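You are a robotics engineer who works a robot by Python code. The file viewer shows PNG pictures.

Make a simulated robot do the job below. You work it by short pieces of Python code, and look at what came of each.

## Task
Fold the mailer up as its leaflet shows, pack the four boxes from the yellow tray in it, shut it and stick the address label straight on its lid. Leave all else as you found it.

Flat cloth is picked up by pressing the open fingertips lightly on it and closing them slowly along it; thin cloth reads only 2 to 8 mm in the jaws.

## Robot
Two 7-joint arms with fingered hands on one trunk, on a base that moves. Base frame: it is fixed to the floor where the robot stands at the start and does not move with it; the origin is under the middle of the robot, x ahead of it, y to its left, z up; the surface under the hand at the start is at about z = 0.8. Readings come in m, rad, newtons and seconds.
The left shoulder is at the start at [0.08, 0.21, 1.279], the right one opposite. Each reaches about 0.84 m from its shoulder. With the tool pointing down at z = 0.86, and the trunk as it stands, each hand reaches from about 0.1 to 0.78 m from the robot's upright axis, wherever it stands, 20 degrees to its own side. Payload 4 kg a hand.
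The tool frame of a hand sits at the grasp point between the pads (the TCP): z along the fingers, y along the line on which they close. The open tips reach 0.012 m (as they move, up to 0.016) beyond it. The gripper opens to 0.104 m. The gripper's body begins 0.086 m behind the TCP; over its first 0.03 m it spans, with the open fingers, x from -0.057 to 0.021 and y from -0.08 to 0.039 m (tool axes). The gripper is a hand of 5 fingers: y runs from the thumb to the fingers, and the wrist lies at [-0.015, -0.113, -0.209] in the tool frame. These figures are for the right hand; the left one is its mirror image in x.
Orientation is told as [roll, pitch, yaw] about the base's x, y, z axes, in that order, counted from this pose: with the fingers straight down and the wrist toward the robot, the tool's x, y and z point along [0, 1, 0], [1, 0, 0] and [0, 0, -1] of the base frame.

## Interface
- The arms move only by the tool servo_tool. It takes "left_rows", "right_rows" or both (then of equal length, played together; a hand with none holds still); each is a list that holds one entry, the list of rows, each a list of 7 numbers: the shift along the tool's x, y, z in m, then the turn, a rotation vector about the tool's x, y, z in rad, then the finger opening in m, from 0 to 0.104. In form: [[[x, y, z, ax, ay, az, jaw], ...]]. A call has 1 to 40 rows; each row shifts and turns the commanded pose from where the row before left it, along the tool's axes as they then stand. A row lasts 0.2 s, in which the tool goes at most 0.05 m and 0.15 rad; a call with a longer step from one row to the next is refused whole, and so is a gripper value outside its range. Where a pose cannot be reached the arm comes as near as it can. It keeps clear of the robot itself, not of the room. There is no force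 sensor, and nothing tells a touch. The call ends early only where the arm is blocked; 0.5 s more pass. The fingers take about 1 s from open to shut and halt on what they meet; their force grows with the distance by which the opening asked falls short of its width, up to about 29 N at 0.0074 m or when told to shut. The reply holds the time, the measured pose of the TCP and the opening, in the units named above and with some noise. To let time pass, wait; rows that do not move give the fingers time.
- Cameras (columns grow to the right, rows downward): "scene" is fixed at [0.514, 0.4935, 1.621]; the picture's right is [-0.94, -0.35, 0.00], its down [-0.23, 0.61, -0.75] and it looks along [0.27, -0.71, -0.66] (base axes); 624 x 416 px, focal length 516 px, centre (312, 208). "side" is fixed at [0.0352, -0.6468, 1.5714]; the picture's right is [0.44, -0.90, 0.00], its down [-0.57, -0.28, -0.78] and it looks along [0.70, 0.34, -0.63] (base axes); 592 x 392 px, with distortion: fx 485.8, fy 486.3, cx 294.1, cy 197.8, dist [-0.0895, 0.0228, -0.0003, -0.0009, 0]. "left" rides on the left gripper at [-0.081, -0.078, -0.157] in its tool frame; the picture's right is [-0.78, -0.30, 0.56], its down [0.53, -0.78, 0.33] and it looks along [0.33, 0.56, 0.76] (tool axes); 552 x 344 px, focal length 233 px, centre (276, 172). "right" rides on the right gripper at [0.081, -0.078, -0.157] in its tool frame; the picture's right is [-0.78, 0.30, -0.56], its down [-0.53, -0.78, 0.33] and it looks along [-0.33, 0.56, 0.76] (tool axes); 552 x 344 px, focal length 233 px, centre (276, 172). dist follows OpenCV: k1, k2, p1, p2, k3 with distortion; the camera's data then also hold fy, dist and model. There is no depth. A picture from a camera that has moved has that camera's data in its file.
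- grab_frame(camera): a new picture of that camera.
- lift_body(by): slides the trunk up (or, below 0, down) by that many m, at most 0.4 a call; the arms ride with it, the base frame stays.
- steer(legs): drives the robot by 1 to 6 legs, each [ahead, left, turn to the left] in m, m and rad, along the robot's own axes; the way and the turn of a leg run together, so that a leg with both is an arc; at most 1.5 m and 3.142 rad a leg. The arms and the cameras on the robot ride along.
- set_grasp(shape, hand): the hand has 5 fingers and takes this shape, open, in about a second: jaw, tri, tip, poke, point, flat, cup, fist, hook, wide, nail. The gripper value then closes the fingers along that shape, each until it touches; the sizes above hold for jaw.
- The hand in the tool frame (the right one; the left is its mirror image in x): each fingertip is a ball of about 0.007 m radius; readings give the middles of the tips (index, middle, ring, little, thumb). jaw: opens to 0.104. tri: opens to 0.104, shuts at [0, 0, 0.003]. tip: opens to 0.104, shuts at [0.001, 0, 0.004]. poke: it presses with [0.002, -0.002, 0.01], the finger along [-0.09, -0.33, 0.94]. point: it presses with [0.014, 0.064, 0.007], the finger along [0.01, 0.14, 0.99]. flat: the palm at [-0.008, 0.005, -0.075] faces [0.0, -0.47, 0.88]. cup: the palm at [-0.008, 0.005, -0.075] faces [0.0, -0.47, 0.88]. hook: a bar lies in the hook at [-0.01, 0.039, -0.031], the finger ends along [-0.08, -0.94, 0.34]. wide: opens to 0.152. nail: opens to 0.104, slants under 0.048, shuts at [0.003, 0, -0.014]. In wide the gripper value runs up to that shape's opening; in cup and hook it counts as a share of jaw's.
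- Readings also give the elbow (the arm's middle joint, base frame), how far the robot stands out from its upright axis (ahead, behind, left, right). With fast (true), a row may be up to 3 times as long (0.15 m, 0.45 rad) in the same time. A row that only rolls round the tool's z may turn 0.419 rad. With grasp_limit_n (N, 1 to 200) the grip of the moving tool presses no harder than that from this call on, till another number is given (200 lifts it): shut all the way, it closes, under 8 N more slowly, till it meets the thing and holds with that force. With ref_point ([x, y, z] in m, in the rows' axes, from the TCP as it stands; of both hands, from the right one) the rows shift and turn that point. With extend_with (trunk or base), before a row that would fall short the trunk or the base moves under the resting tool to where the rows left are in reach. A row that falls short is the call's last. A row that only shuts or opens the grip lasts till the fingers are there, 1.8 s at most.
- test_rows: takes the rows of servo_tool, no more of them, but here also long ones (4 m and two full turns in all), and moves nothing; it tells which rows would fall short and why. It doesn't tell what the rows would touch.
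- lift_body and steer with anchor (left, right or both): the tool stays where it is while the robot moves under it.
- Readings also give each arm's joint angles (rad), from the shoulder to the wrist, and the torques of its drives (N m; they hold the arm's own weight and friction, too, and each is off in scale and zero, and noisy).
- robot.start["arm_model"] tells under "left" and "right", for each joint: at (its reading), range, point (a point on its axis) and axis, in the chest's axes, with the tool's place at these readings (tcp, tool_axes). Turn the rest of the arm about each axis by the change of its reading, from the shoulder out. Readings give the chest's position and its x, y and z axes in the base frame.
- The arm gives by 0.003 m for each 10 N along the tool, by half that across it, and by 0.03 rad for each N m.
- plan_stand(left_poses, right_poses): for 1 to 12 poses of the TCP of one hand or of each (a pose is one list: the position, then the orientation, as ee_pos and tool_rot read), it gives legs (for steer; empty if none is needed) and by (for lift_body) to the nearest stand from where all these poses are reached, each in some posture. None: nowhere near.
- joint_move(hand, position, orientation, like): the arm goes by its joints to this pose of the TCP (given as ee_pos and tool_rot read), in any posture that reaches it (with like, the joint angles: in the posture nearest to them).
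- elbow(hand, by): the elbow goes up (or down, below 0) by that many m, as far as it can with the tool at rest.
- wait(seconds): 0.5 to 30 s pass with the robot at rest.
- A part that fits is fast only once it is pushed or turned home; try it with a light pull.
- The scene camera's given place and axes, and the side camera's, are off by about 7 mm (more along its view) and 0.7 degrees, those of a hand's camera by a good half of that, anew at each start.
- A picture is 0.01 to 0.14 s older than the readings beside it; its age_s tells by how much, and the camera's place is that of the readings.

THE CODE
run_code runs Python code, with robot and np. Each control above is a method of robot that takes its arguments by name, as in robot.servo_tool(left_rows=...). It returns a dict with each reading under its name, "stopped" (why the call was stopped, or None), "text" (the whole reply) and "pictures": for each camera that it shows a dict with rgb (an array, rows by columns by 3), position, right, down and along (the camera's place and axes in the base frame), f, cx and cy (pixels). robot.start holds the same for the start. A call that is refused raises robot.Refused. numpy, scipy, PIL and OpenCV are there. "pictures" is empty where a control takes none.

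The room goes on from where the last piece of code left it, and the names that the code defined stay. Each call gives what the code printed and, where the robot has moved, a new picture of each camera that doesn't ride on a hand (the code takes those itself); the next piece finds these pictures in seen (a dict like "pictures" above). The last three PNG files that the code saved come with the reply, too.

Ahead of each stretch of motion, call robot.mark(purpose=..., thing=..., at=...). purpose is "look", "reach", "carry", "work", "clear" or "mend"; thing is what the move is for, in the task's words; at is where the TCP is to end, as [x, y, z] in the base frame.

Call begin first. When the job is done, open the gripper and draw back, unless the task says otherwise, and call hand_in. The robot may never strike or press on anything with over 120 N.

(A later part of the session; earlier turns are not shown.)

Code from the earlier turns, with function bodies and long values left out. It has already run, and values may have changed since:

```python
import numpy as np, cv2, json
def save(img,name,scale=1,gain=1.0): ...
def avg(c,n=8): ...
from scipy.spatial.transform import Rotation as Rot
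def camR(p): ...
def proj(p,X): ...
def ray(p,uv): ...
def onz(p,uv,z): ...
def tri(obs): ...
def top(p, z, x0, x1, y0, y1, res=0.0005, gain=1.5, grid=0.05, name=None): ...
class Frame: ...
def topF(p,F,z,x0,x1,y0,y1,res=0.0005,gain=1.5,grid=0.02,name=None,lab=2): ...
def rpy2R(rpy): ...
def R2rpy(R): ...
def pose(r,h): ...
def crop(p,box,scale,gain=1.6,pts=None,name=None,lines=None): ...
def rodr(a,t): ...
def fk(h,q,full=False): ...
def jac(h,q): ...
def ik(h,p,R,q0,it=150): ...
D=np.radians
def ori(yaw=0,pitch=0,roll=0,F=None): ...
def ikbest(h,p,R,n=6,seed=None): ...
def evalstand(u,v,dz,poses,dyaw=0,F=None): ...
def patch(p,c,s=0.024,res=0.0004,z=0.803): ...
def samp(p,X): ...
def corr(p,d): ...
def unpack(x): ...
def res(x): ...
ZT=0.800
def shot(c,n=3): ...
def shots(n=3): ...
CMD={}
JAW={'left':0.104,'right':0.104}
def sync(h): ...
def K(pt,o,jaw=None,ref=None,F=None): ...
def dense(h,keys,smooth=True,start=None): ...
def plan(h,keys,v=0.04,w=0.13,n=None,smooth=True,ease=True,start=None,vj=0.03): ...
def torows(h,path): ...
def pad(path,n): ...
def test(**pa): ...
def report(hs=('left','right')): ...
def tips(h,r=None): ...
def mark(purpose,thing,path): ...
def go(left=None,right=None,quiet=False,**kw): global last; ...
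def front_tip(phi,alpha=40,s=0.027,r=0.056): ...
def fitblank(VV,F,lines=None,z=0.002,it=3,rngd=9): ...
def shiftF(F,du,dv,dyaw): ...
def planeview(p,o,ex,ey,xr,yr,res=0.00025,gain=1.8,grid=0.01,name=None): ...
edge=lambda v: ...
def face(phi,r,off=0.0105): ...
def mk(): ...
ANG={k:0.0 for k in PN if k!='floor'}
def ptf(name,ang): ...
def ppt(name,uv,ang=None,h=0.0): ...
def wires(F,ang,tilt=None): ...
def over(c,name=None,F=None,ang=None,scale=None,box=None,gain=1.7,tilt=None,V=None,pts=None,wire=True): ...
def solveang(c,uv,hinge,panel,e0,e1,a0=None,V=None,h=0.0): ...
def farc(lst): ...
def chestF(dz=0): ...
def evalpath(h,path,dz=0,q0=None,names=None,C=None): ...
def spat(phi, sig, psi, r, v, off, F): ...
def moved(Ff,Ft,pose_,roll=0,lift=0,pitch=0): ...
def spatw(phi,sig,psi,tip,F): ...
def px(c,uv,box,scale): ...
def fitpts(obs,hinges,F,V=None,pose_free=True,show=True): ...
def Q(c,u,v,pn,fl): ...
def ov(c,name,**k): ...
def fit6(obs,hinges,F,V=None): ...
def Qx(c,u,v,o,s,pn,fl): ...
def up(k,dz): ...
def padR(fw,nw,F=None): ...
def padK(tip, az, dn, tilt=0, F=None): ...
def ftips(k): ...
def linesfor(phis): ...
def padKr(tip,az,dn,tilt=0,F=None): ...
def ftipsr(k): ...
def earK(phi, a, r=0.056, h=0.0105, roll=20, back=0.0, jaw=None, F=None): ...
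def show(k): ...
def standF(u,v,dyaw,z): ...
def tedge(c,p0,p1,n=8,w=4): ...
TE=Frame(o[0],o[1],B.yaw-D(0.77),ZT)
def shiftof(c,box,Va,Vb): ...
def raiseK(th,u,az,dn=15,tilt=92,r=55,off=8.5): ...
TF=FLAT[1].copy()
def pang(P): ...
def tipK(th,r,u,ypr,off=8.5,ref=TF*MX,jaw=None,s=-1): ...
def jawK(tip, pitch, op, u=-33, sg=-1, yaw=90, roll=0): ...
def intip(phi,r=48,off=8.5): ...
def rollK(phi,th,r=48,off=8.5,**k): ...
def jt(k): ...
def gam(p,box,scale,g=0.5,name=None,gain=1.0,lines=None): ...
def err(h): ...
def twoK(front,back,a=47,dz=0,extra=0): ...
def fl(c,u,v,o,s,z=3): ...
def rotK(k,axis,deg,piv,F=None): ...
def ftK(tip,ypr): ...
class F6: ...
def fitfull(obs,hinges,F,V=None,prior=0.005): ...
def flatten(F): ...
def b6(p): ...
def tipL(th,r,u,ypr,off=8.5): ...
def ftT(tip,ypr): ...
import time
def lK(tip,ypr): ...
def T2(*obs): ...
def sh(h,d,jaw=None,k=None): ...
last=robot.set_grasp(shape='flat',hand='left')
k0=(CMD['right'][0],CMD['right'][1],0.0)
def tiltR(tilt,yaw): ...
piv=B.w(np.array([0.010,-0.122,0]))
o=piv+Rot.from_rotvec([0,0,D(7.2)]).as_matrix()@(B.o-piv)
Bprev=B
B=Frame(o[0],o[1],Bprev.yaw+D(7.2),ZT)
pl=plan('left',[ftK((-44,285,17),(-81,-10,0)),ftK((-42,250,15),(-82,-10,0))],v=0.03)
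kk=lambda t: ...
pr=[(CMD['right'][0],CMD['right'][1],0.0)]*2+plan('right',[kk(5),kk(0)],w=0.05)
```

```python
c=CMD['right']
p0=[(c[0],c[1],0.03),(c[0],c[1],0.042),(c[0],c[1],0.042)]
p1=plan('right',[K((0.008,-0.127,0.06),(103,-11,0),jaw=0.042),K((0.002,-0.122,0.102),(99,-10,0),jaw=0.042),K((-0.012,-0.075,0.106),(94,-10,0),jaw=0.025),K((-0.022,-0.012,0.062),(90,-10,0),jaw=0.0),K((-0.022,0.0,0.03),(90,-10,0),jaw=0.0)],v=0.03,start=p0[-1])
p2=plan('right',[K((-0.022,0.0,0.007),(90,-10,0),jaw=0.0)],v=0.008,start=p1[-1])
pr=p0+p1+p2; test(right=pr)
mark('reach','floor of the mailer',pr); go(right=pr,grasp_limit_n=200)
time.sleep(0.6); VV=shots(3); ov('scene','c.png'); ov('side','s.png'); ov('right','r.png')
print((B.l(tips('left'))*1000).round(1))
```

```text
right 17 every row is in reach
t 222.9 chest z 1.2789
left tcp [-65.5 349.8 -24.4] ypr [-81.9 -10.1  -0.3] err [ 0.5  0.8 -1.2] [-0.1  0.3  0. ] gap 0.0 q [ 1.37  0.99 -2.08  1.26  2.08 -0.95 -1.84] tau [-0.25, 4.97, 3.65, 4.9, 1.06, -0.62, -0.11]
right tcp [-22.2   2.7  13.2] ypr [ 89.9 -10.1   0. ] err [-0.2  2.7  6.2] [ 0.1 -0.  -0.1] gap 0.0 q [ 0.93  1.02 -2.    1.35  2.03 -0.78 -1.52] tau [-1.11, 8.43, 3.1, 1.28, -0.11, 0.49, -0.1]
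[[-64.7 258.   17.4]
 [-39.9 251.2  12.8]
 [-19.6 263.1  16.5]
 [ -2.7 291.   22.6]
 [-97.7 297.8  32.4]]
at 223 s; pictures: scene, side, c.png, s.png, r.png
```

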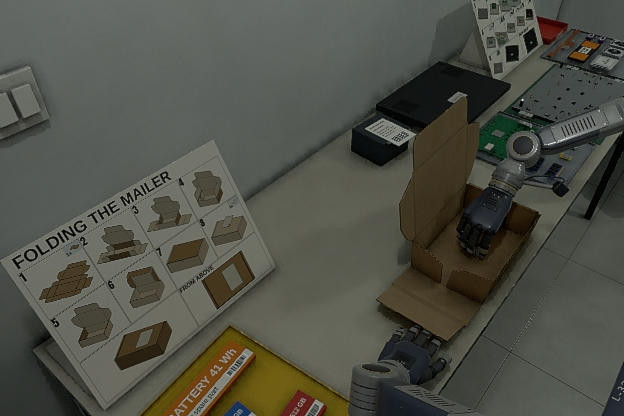

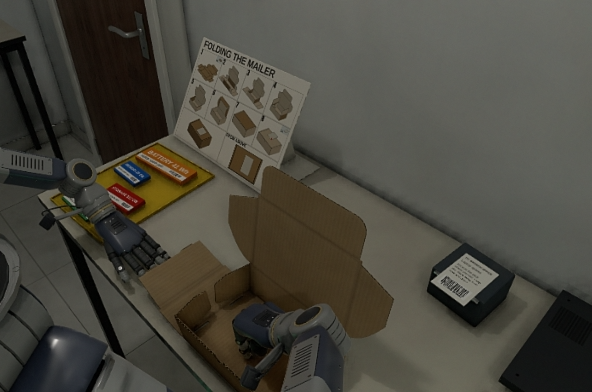

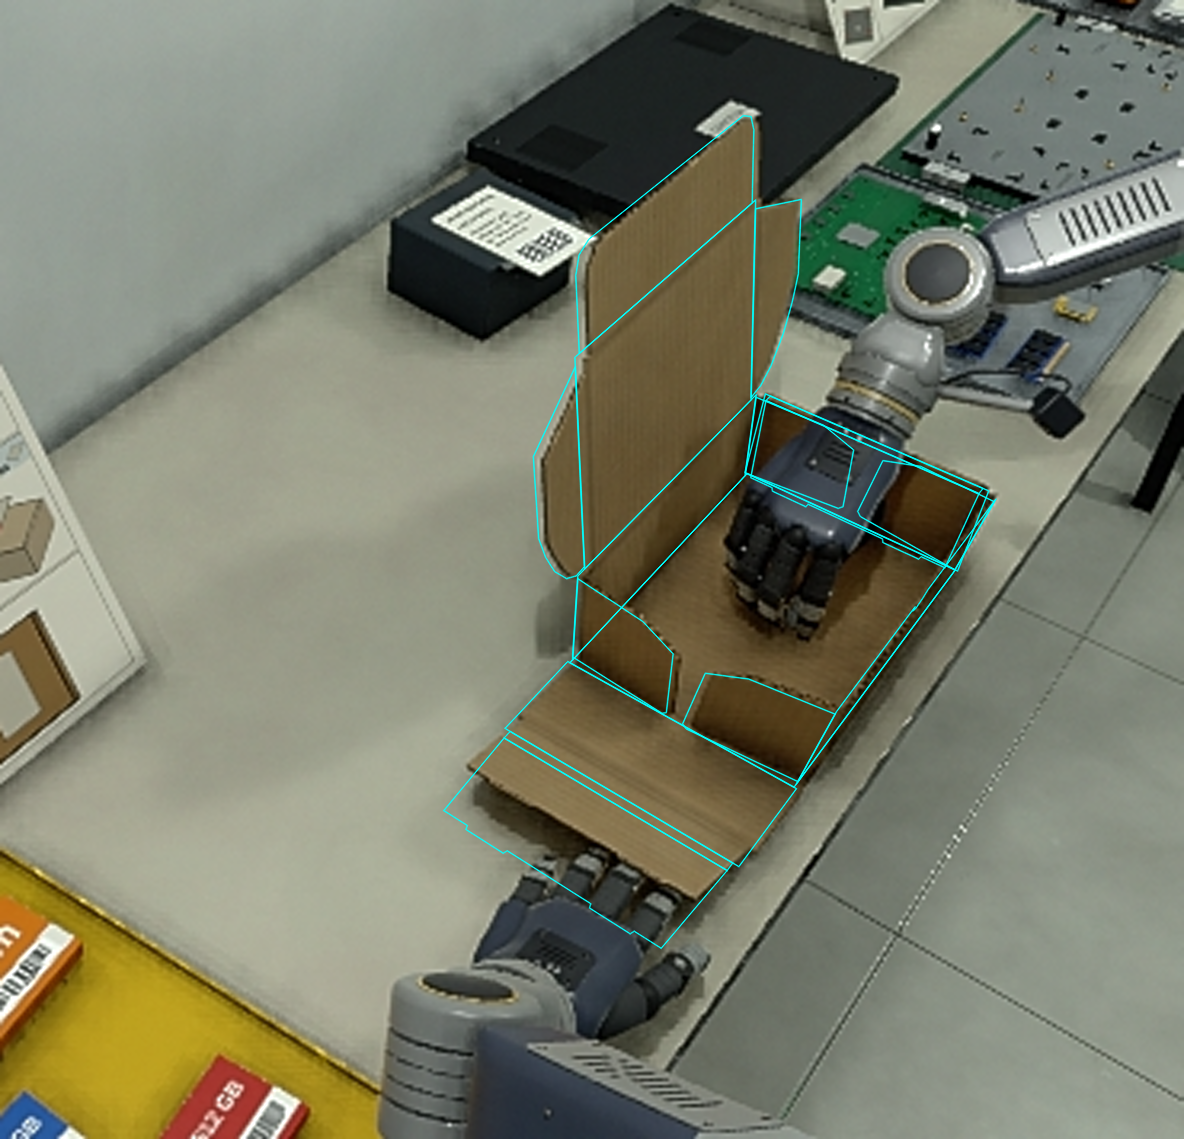

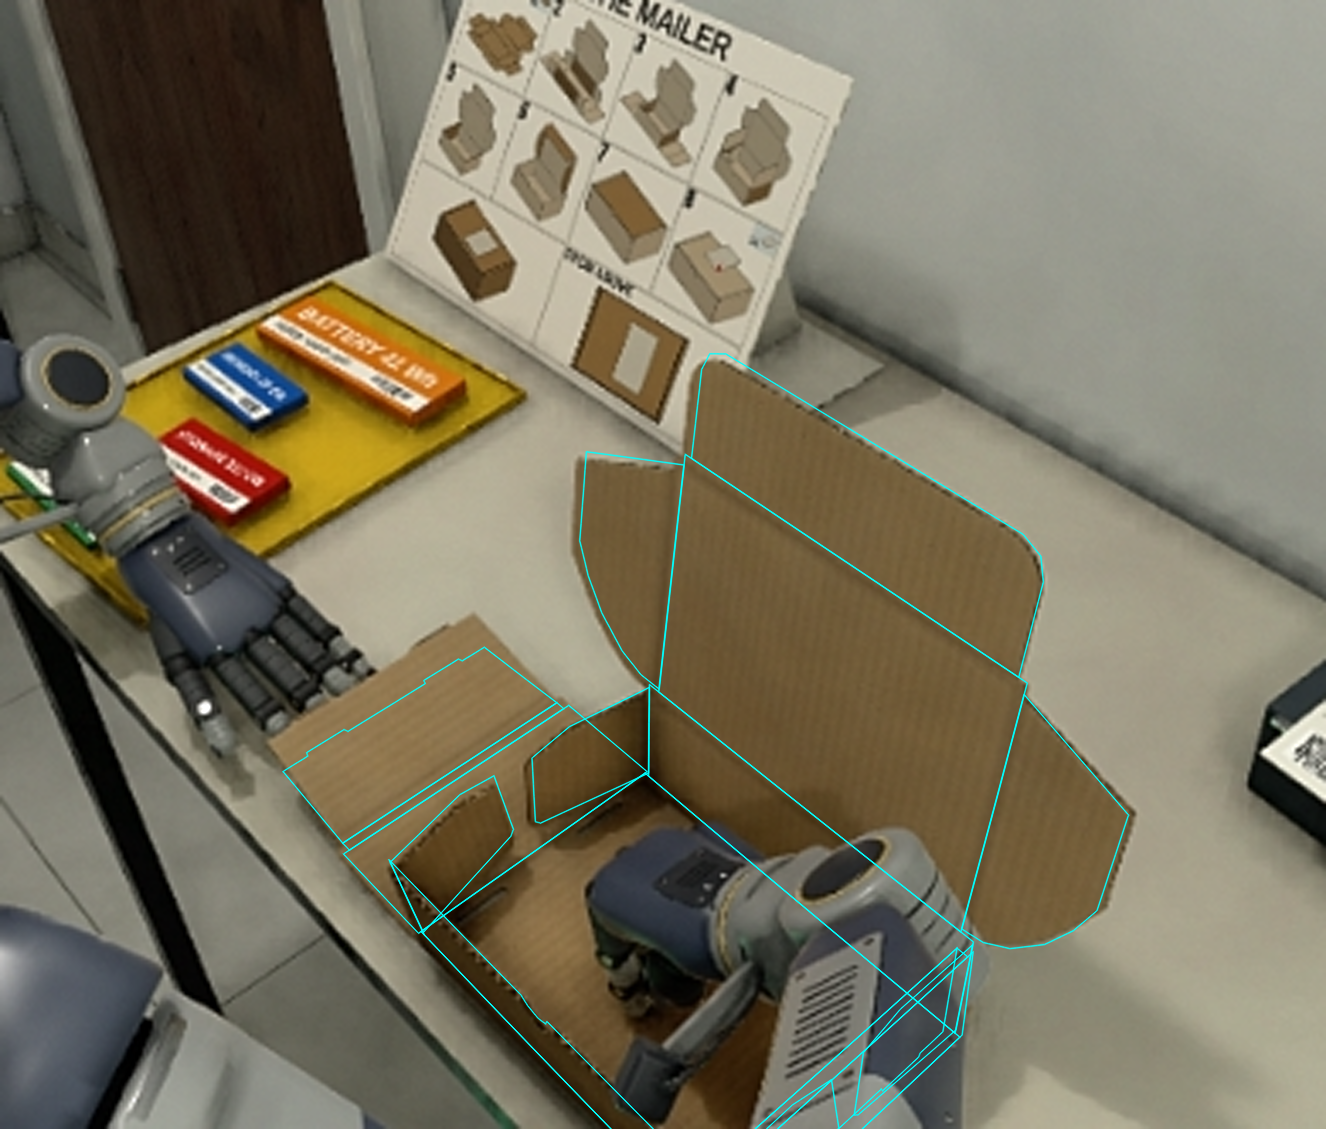

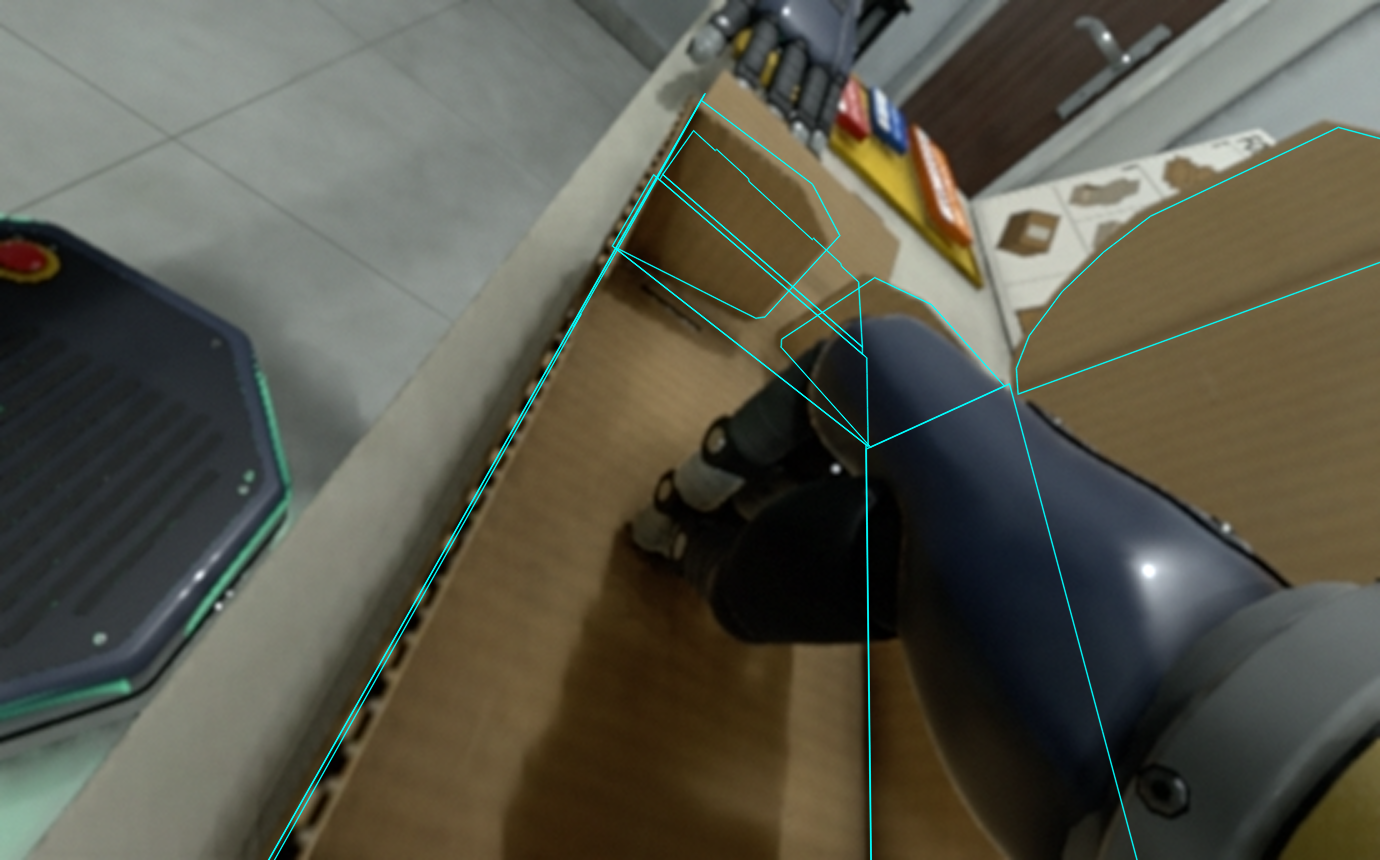

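```python
ANG['outL']=12
obs=[Q('scene',467,766,'inL',(75.5,280)),Q('scene',703,898,'inL',(-75.5,280)),Q('scene',580,660,'floor',(81.3,125.7)),
Q('scene',674,712,'ebL',(85,198)),Q('scene',680,660,'ebL',(139,199)),Q('scene',712,677,'efL',(-139,199)),Q('scene',692,724,'efL',(-85,198)),Q('scene',540,460,'dL',(287,180)),Q('scene',838,712,'front',(-156.5,122.4)),Q('scene',995,493,'outR',(-83,-201.2)),
Q('side',474,614,'inL',(75.5,280)),Q('side',270,745,'inL',(-75.5,280)),Q('side',578,458,'dL',(287,180)),Q('side',1135,812,'dR',(287,-180)),Q('side',648,688,'back',(156.3,122.4)),Q('side',391,860,'front',(-156.5,122.4)),
Q('right',724,72,'inL',(-75.5,280)),Q('right',899,240,'inL',(75.5,280)),Q('right',832,240,'efL',(-139,199)),Q('right',806,187,'efL',(-150.5,175))]
B=fitpts(obs,['front','back','lid','efL','ebL','outL','dL'],B)
print(TE.l(B.o)*1000,np.degrees(B.yaw-TE.yaw))
ks=[tipL(20,134,-42,(-82,-12,3)),tipL(42,128,-38,(-87,-18,10)),tipL(62,128,-32,(-90,-20,8)),tipL(88,128,-22,(-88,-30,0))]
pl=plan('left',ks,v=0.028,w=0.1); test(left=pl)
print([ (B.l(k[0]+k[1]@TF)*1000).round().tolist() for k in pl])
ov('right','r.png')
```

```text
shift [-2.4 -3.5] 0.99 {'front': 85.4, 'back': 84.3, 'lid': -5.8, 'efL': 79.8, 'ebL': 81.0, 'outL': 15.2, 'dL': 11.3} res [0.5 3.2 1.2 0.5 2.1 1.2 1.2 0.8 1.6 1.9 0.2 1.  0.8 0.3 0.6 2.  0.8 0.7 0.7 0.6]
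[112.0651648   10.60947834   0.        ] 0.9450510542267236
left 8 every row is in reach
[[-41.0, 254.0, 32.0], [-41.0, 248.0, 58.0], [-38.0, 230.0, 78.0], [-36.0, 211.0, 97.0], [-31.0, 190.0, 112.0], [-27.0, 167.0, 119.0], [-23.0, 146.0, 127.0], [-22.0, 139.0, 129.0]]
at 223 s; pictures: scene, side, r.png
```

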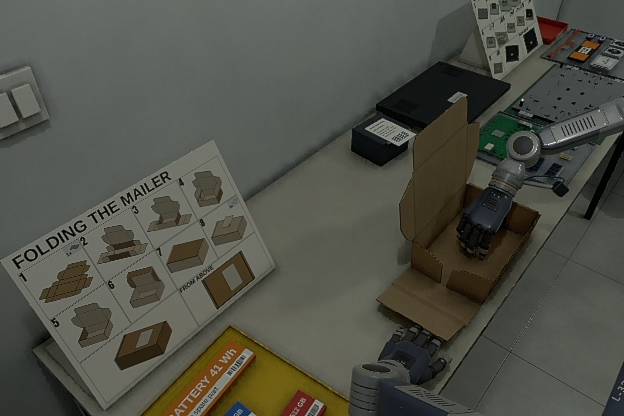

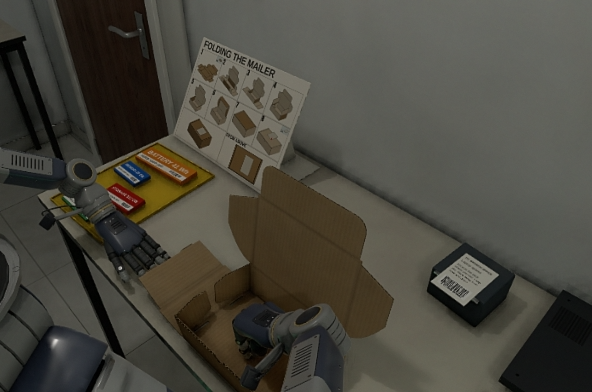

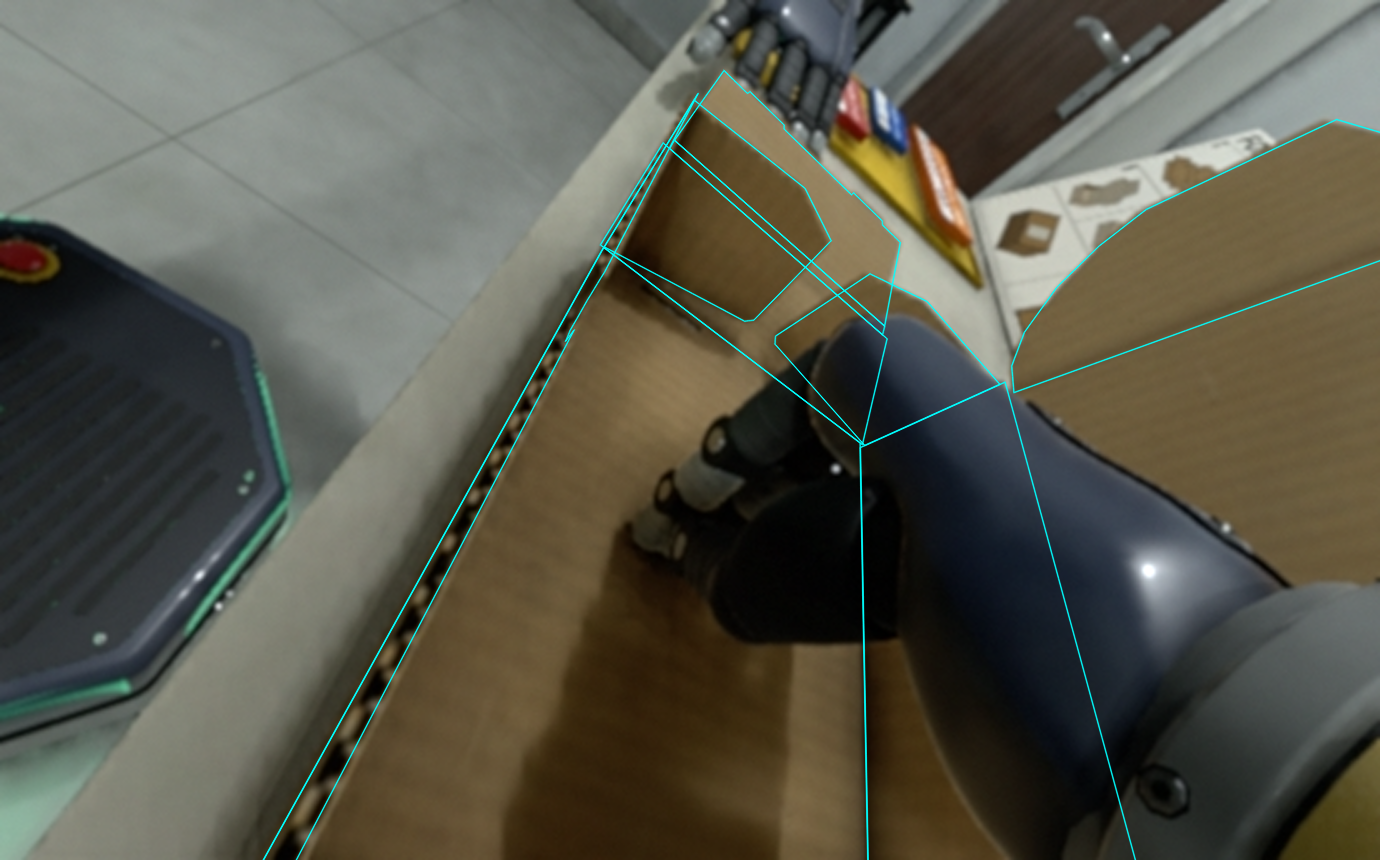

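```python
pl=plan('left',ks,v=0.022,w=0.09)
pr=[sh('right',(0,0,-2))]
mark('work','left side wall of the mailer',pl); go(left=pl,right=pr)
time.sleep(0.6); VV=shots(3); ANG['outL']=88; ov('scene','c.png'); ov('side','s.png'); ov('right','r.png')
print((B.l(tips('left'))*1000).round(1))
```

```text
t 225.8 chest z 1.2786
left tcp [-35.  220.7  59.5] ypr [-88.1 -30.1  -0.2] err [-0.2  0.2  0.9] [-0.1  0.2 -0.2] gap 0.0 q [ 1.22  0.88 -1.92  1.34  2.26 -1.03 -1.83] tau [0.13, 4.34, 3.82, 5.98, 1.18, -0.42, 0.01]
right tcp [-19.6   7.3  13.2] ypr [ 88.9 -10.3   0.1] err [-0.1  3.5  8.2] [ 0.3  0.1 -0.1] gap 0.0 q [ 0.93  1.02 -1.99  1.35  2.03 -0.78 -1.52] tau [-0.32, 8.08, 1.28, -0.01, -0.9, 0.25, -0.19]
[[-44.7 149.  129.9]
 [-20.2 138.8 130. ]
 [  0.7 149.  129.6]
 [ 20.3 175.5 126.7]
 [-73.4 194.6 128.9]]
at 226 s; pictures: scene, side, c.png, s.png, r.png
```

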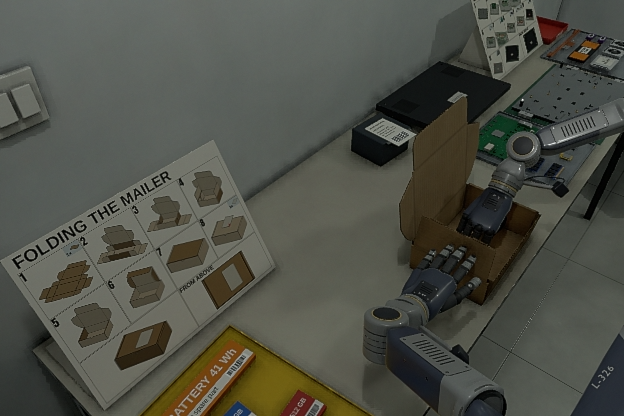

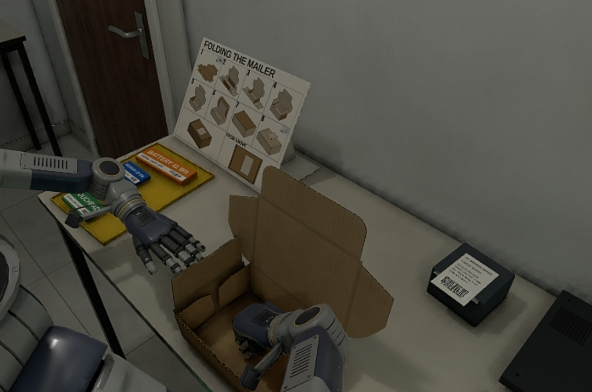

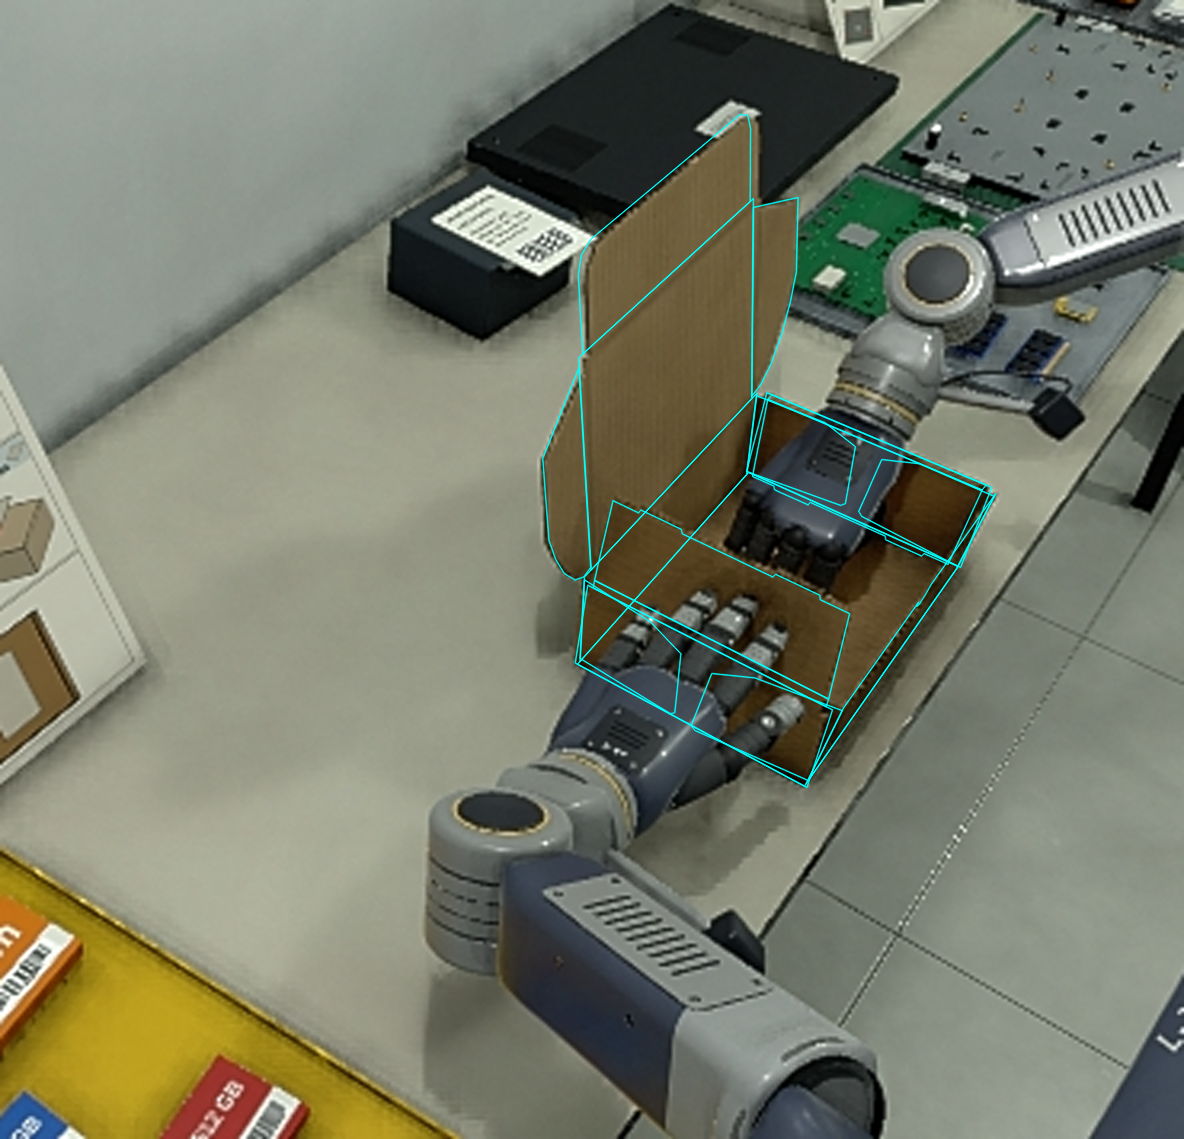

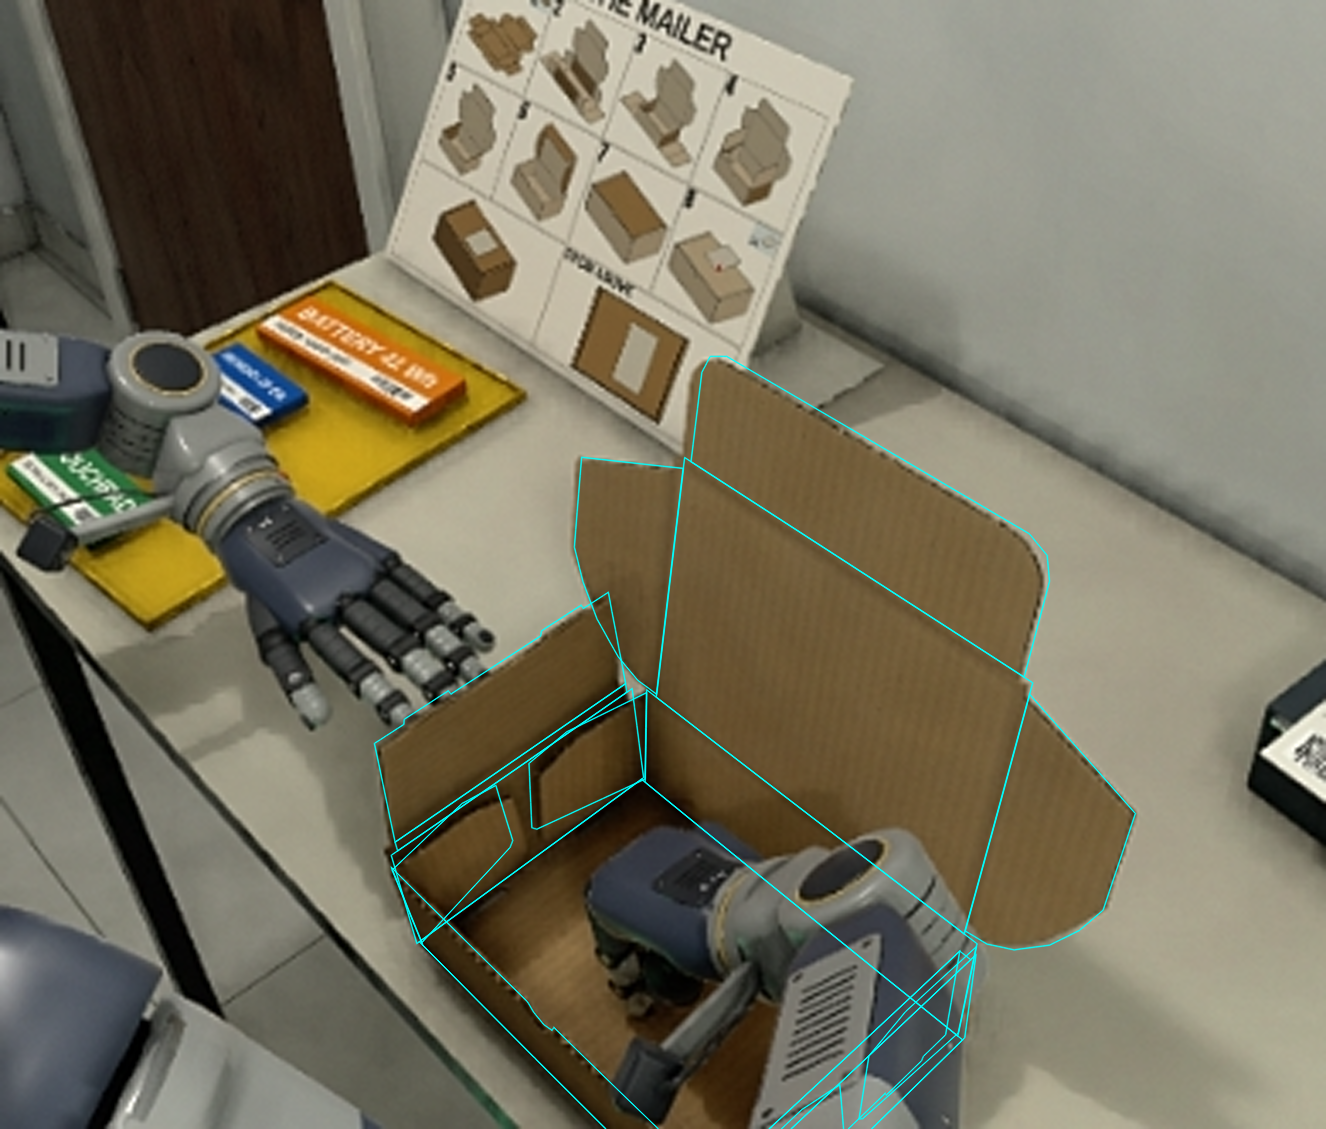

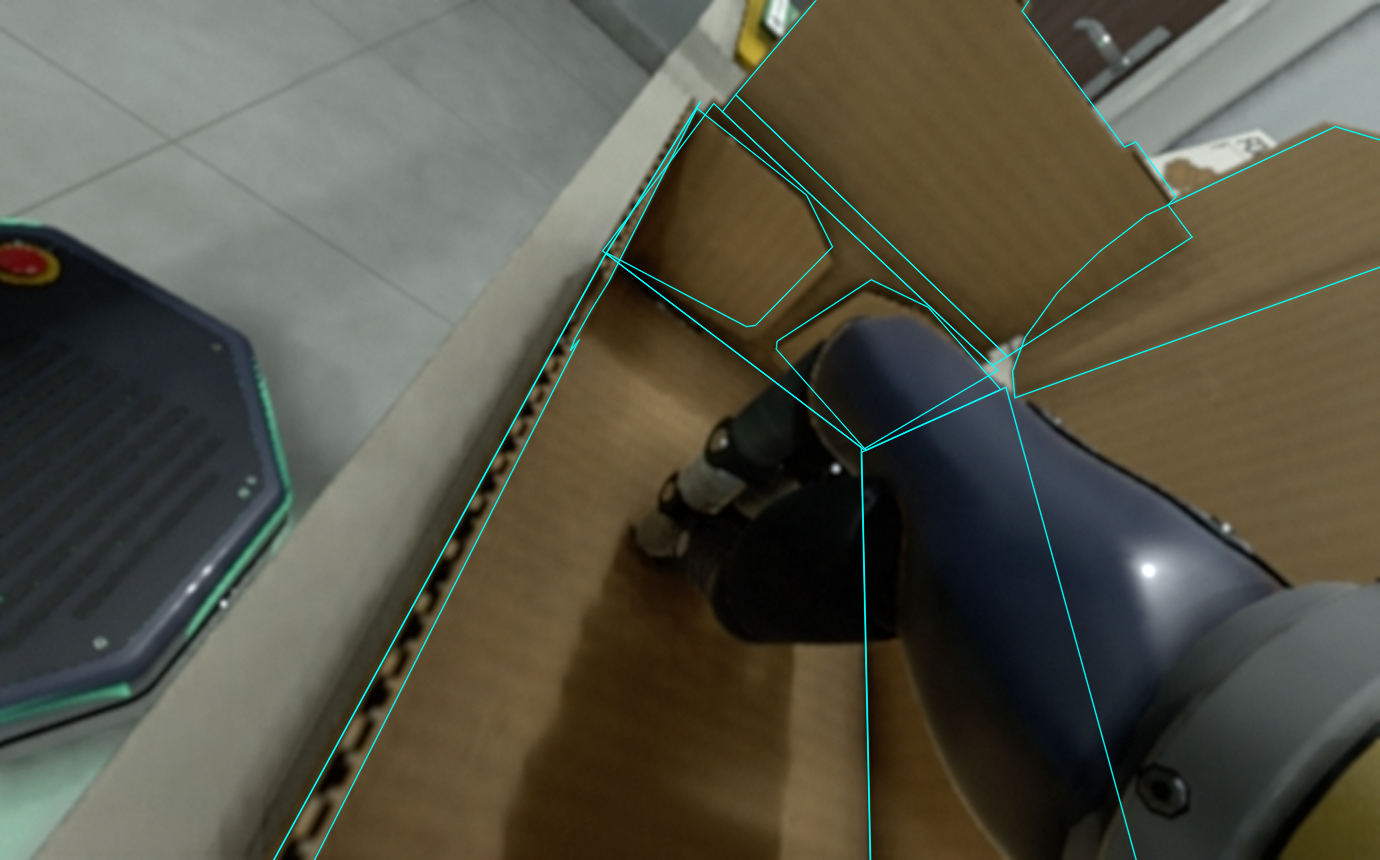

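```python
last=robot.set_grasp(shape='jaw',hand='left'); JAW['left']=0.104
ks=[jawK((-22,118),-38,.104,u=-18,sg=1),jawK(intip(10,54),-46,.104,u=-8,sg=1),jawK(intip(42,58),-49,.102,u=0,sg=1),jawK(intip(66,55),-46,.088,u=2,sg=1)]
for k in ks: print(jt(k))
pl=plan('left',ks,v=0.018,w=0.09,vj=0.012); test(left=pl)
mark('work','left inner panel of the mailer',pl); go(left=pl)
time.sleep(0.6); VV=shots(3); ANG.update(outL=90,spL=33,inL=33,efL=90,ebL=90); ov('side','s.png'); ov('right','r.png'); ov('left','l.png')
print((B.l(tips('left'))*1000).round(1))
```

```text
[[-29.0, 148.0, 118.0], [-18.0, 243.0, 46.0]]
[[-19.0, 124.0, 139.0], [-8.0, 208.0, 54.0]]
[[-11.0, 91.0, 132.0], [-0.0, 169.0, 45.0]]
[[-9.0, 75.0, 113.0], [2.0, 148.0, 40.0]]
left 9 every row is in reach
t 229.2 chest z 1.2798
left tcp [  1.9 113.   80.3] ypr [-90.4 -46.3   0.3] err [-0.1 -0.4  1.2] [-0.3 -0.2 -0.2] gap 0.0863 q [ 0.85  0.68 -1.61  1.08  2.38 -1.13 -1.96] tau [0.51, 4.64, 2.36, 6.1, 0.57, -0.22, 0.01]
right tcp [-19.6   7.2  13.2] ypr [ 88.9 -10.3   0. ] err [-0.   3.4  8.2] [ 0.3 -0.  -0.1] gap 0.0 q [ 0.93  1.01 -1.99  1.34  2.03 -0.78 -1.52] tau [-0.27, 8.23, 1.25, -0.08, -0.91, 0.17, -0.19]
[[ -3.8  75.  114.5]
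 [ 12.4  74.6 115.6]
 [ 28.1  76.9 118.3]
 [ 44.9  88.4 129.4]
 [  1.9 146.2  40.3]]
at 229 s; pictures: scene, side, s.png, r.png, l.png
```

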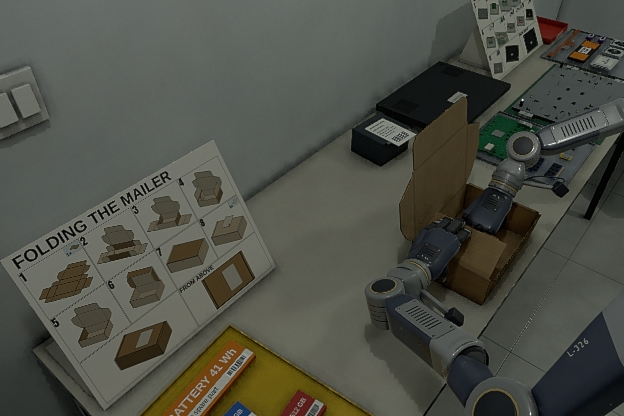

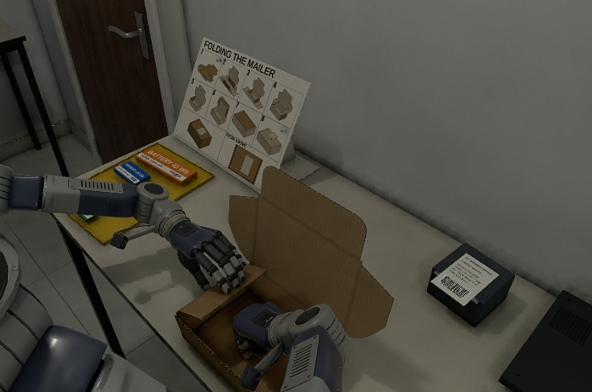

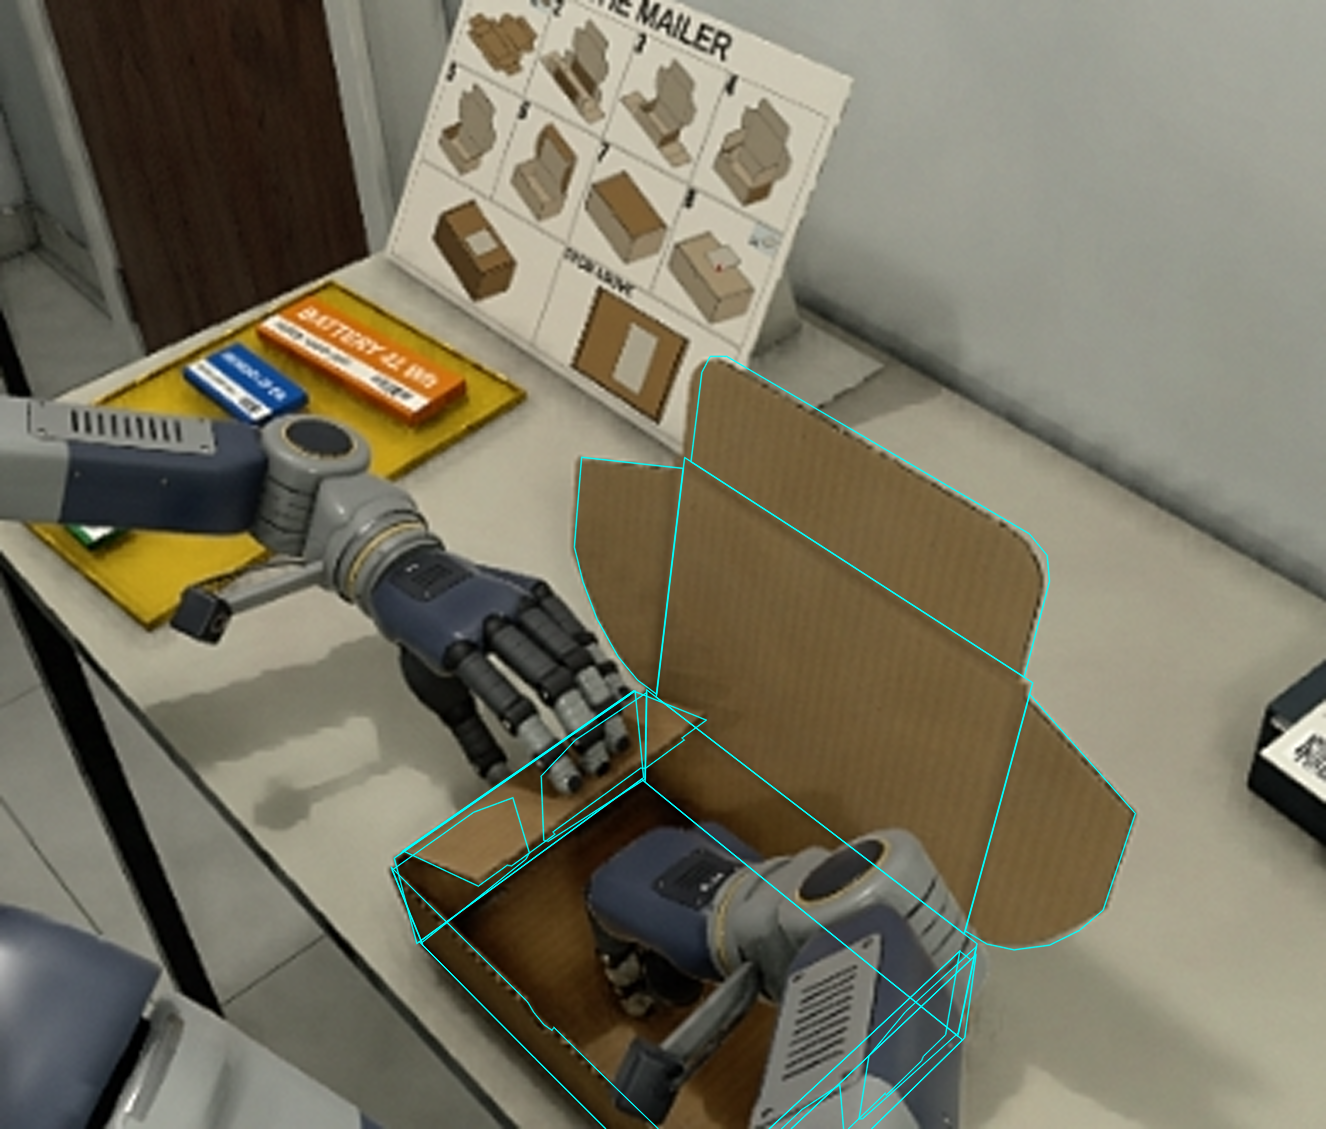

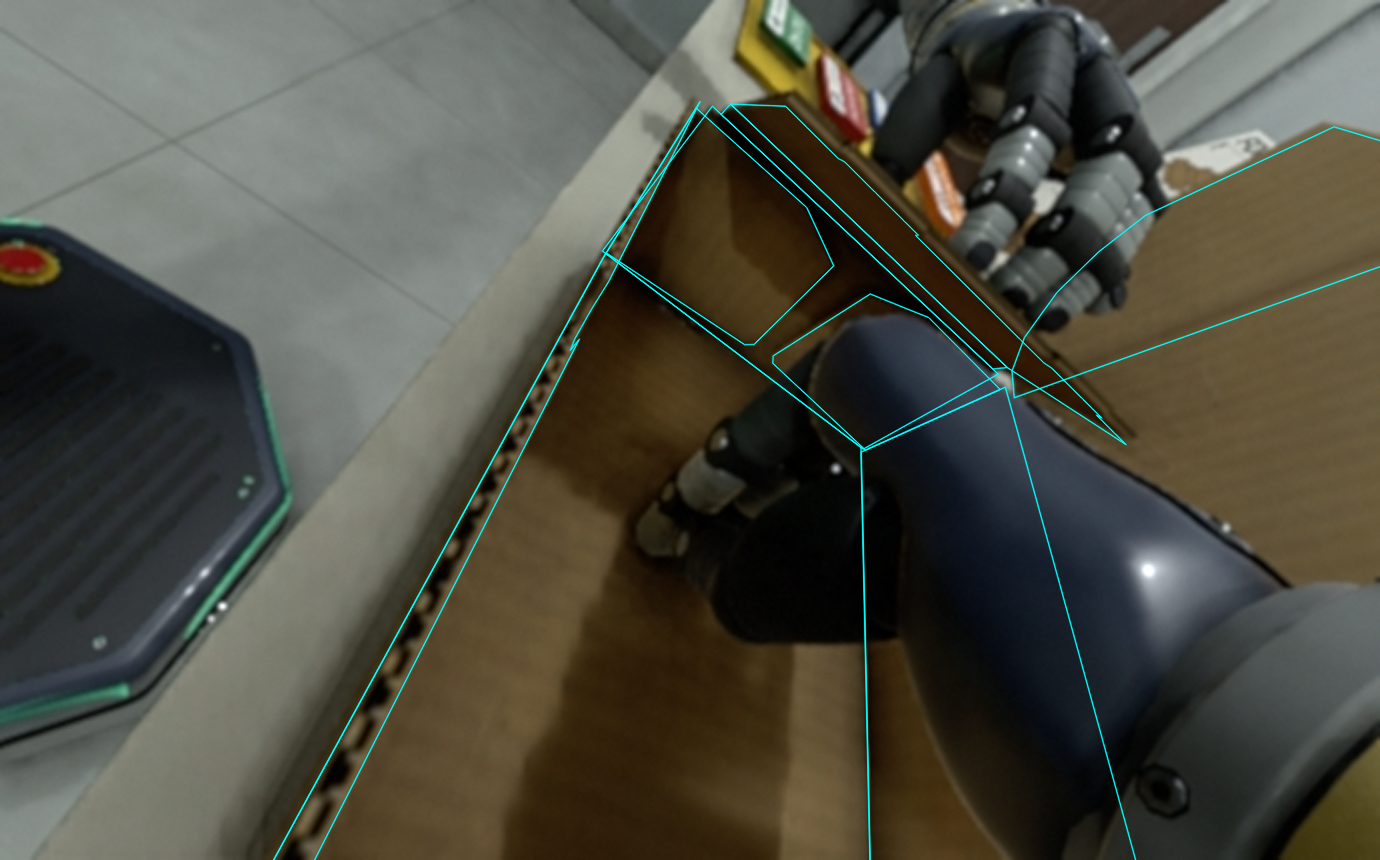

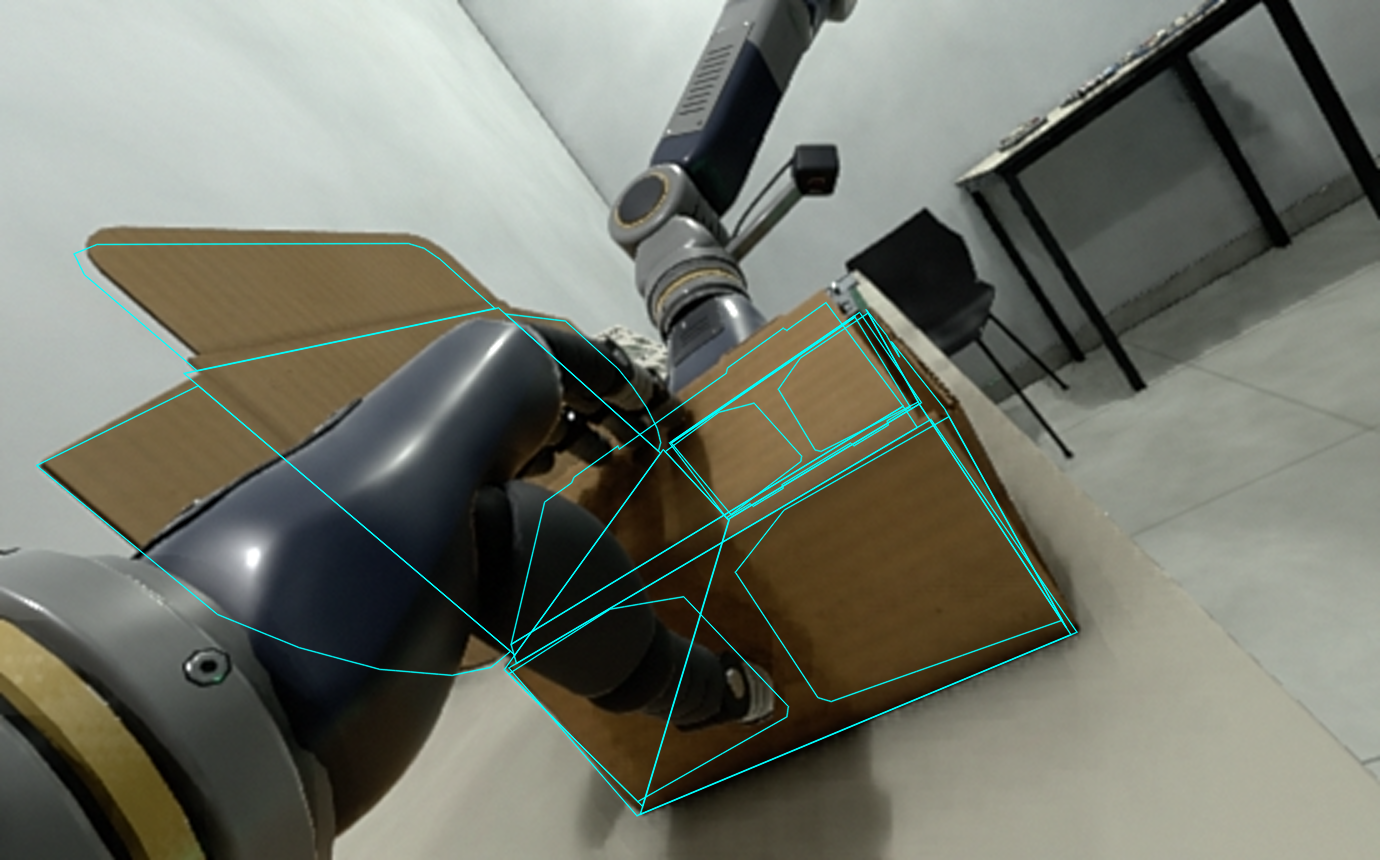

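```python
VV=shots(6)
gam(VV['right'],(235,25,415,185),7,0.5,'r.png',3.0)
gam(VV['right'],(235,25,415,185),7,0.5,'a.png',3.0,lines=wires(B,ANG))
gam(VV['side'],(165,250,280,345),11,0.55,'s.png',2.5)
```

```text
at 229 s; pictures: r.png, a.png, s.png
```

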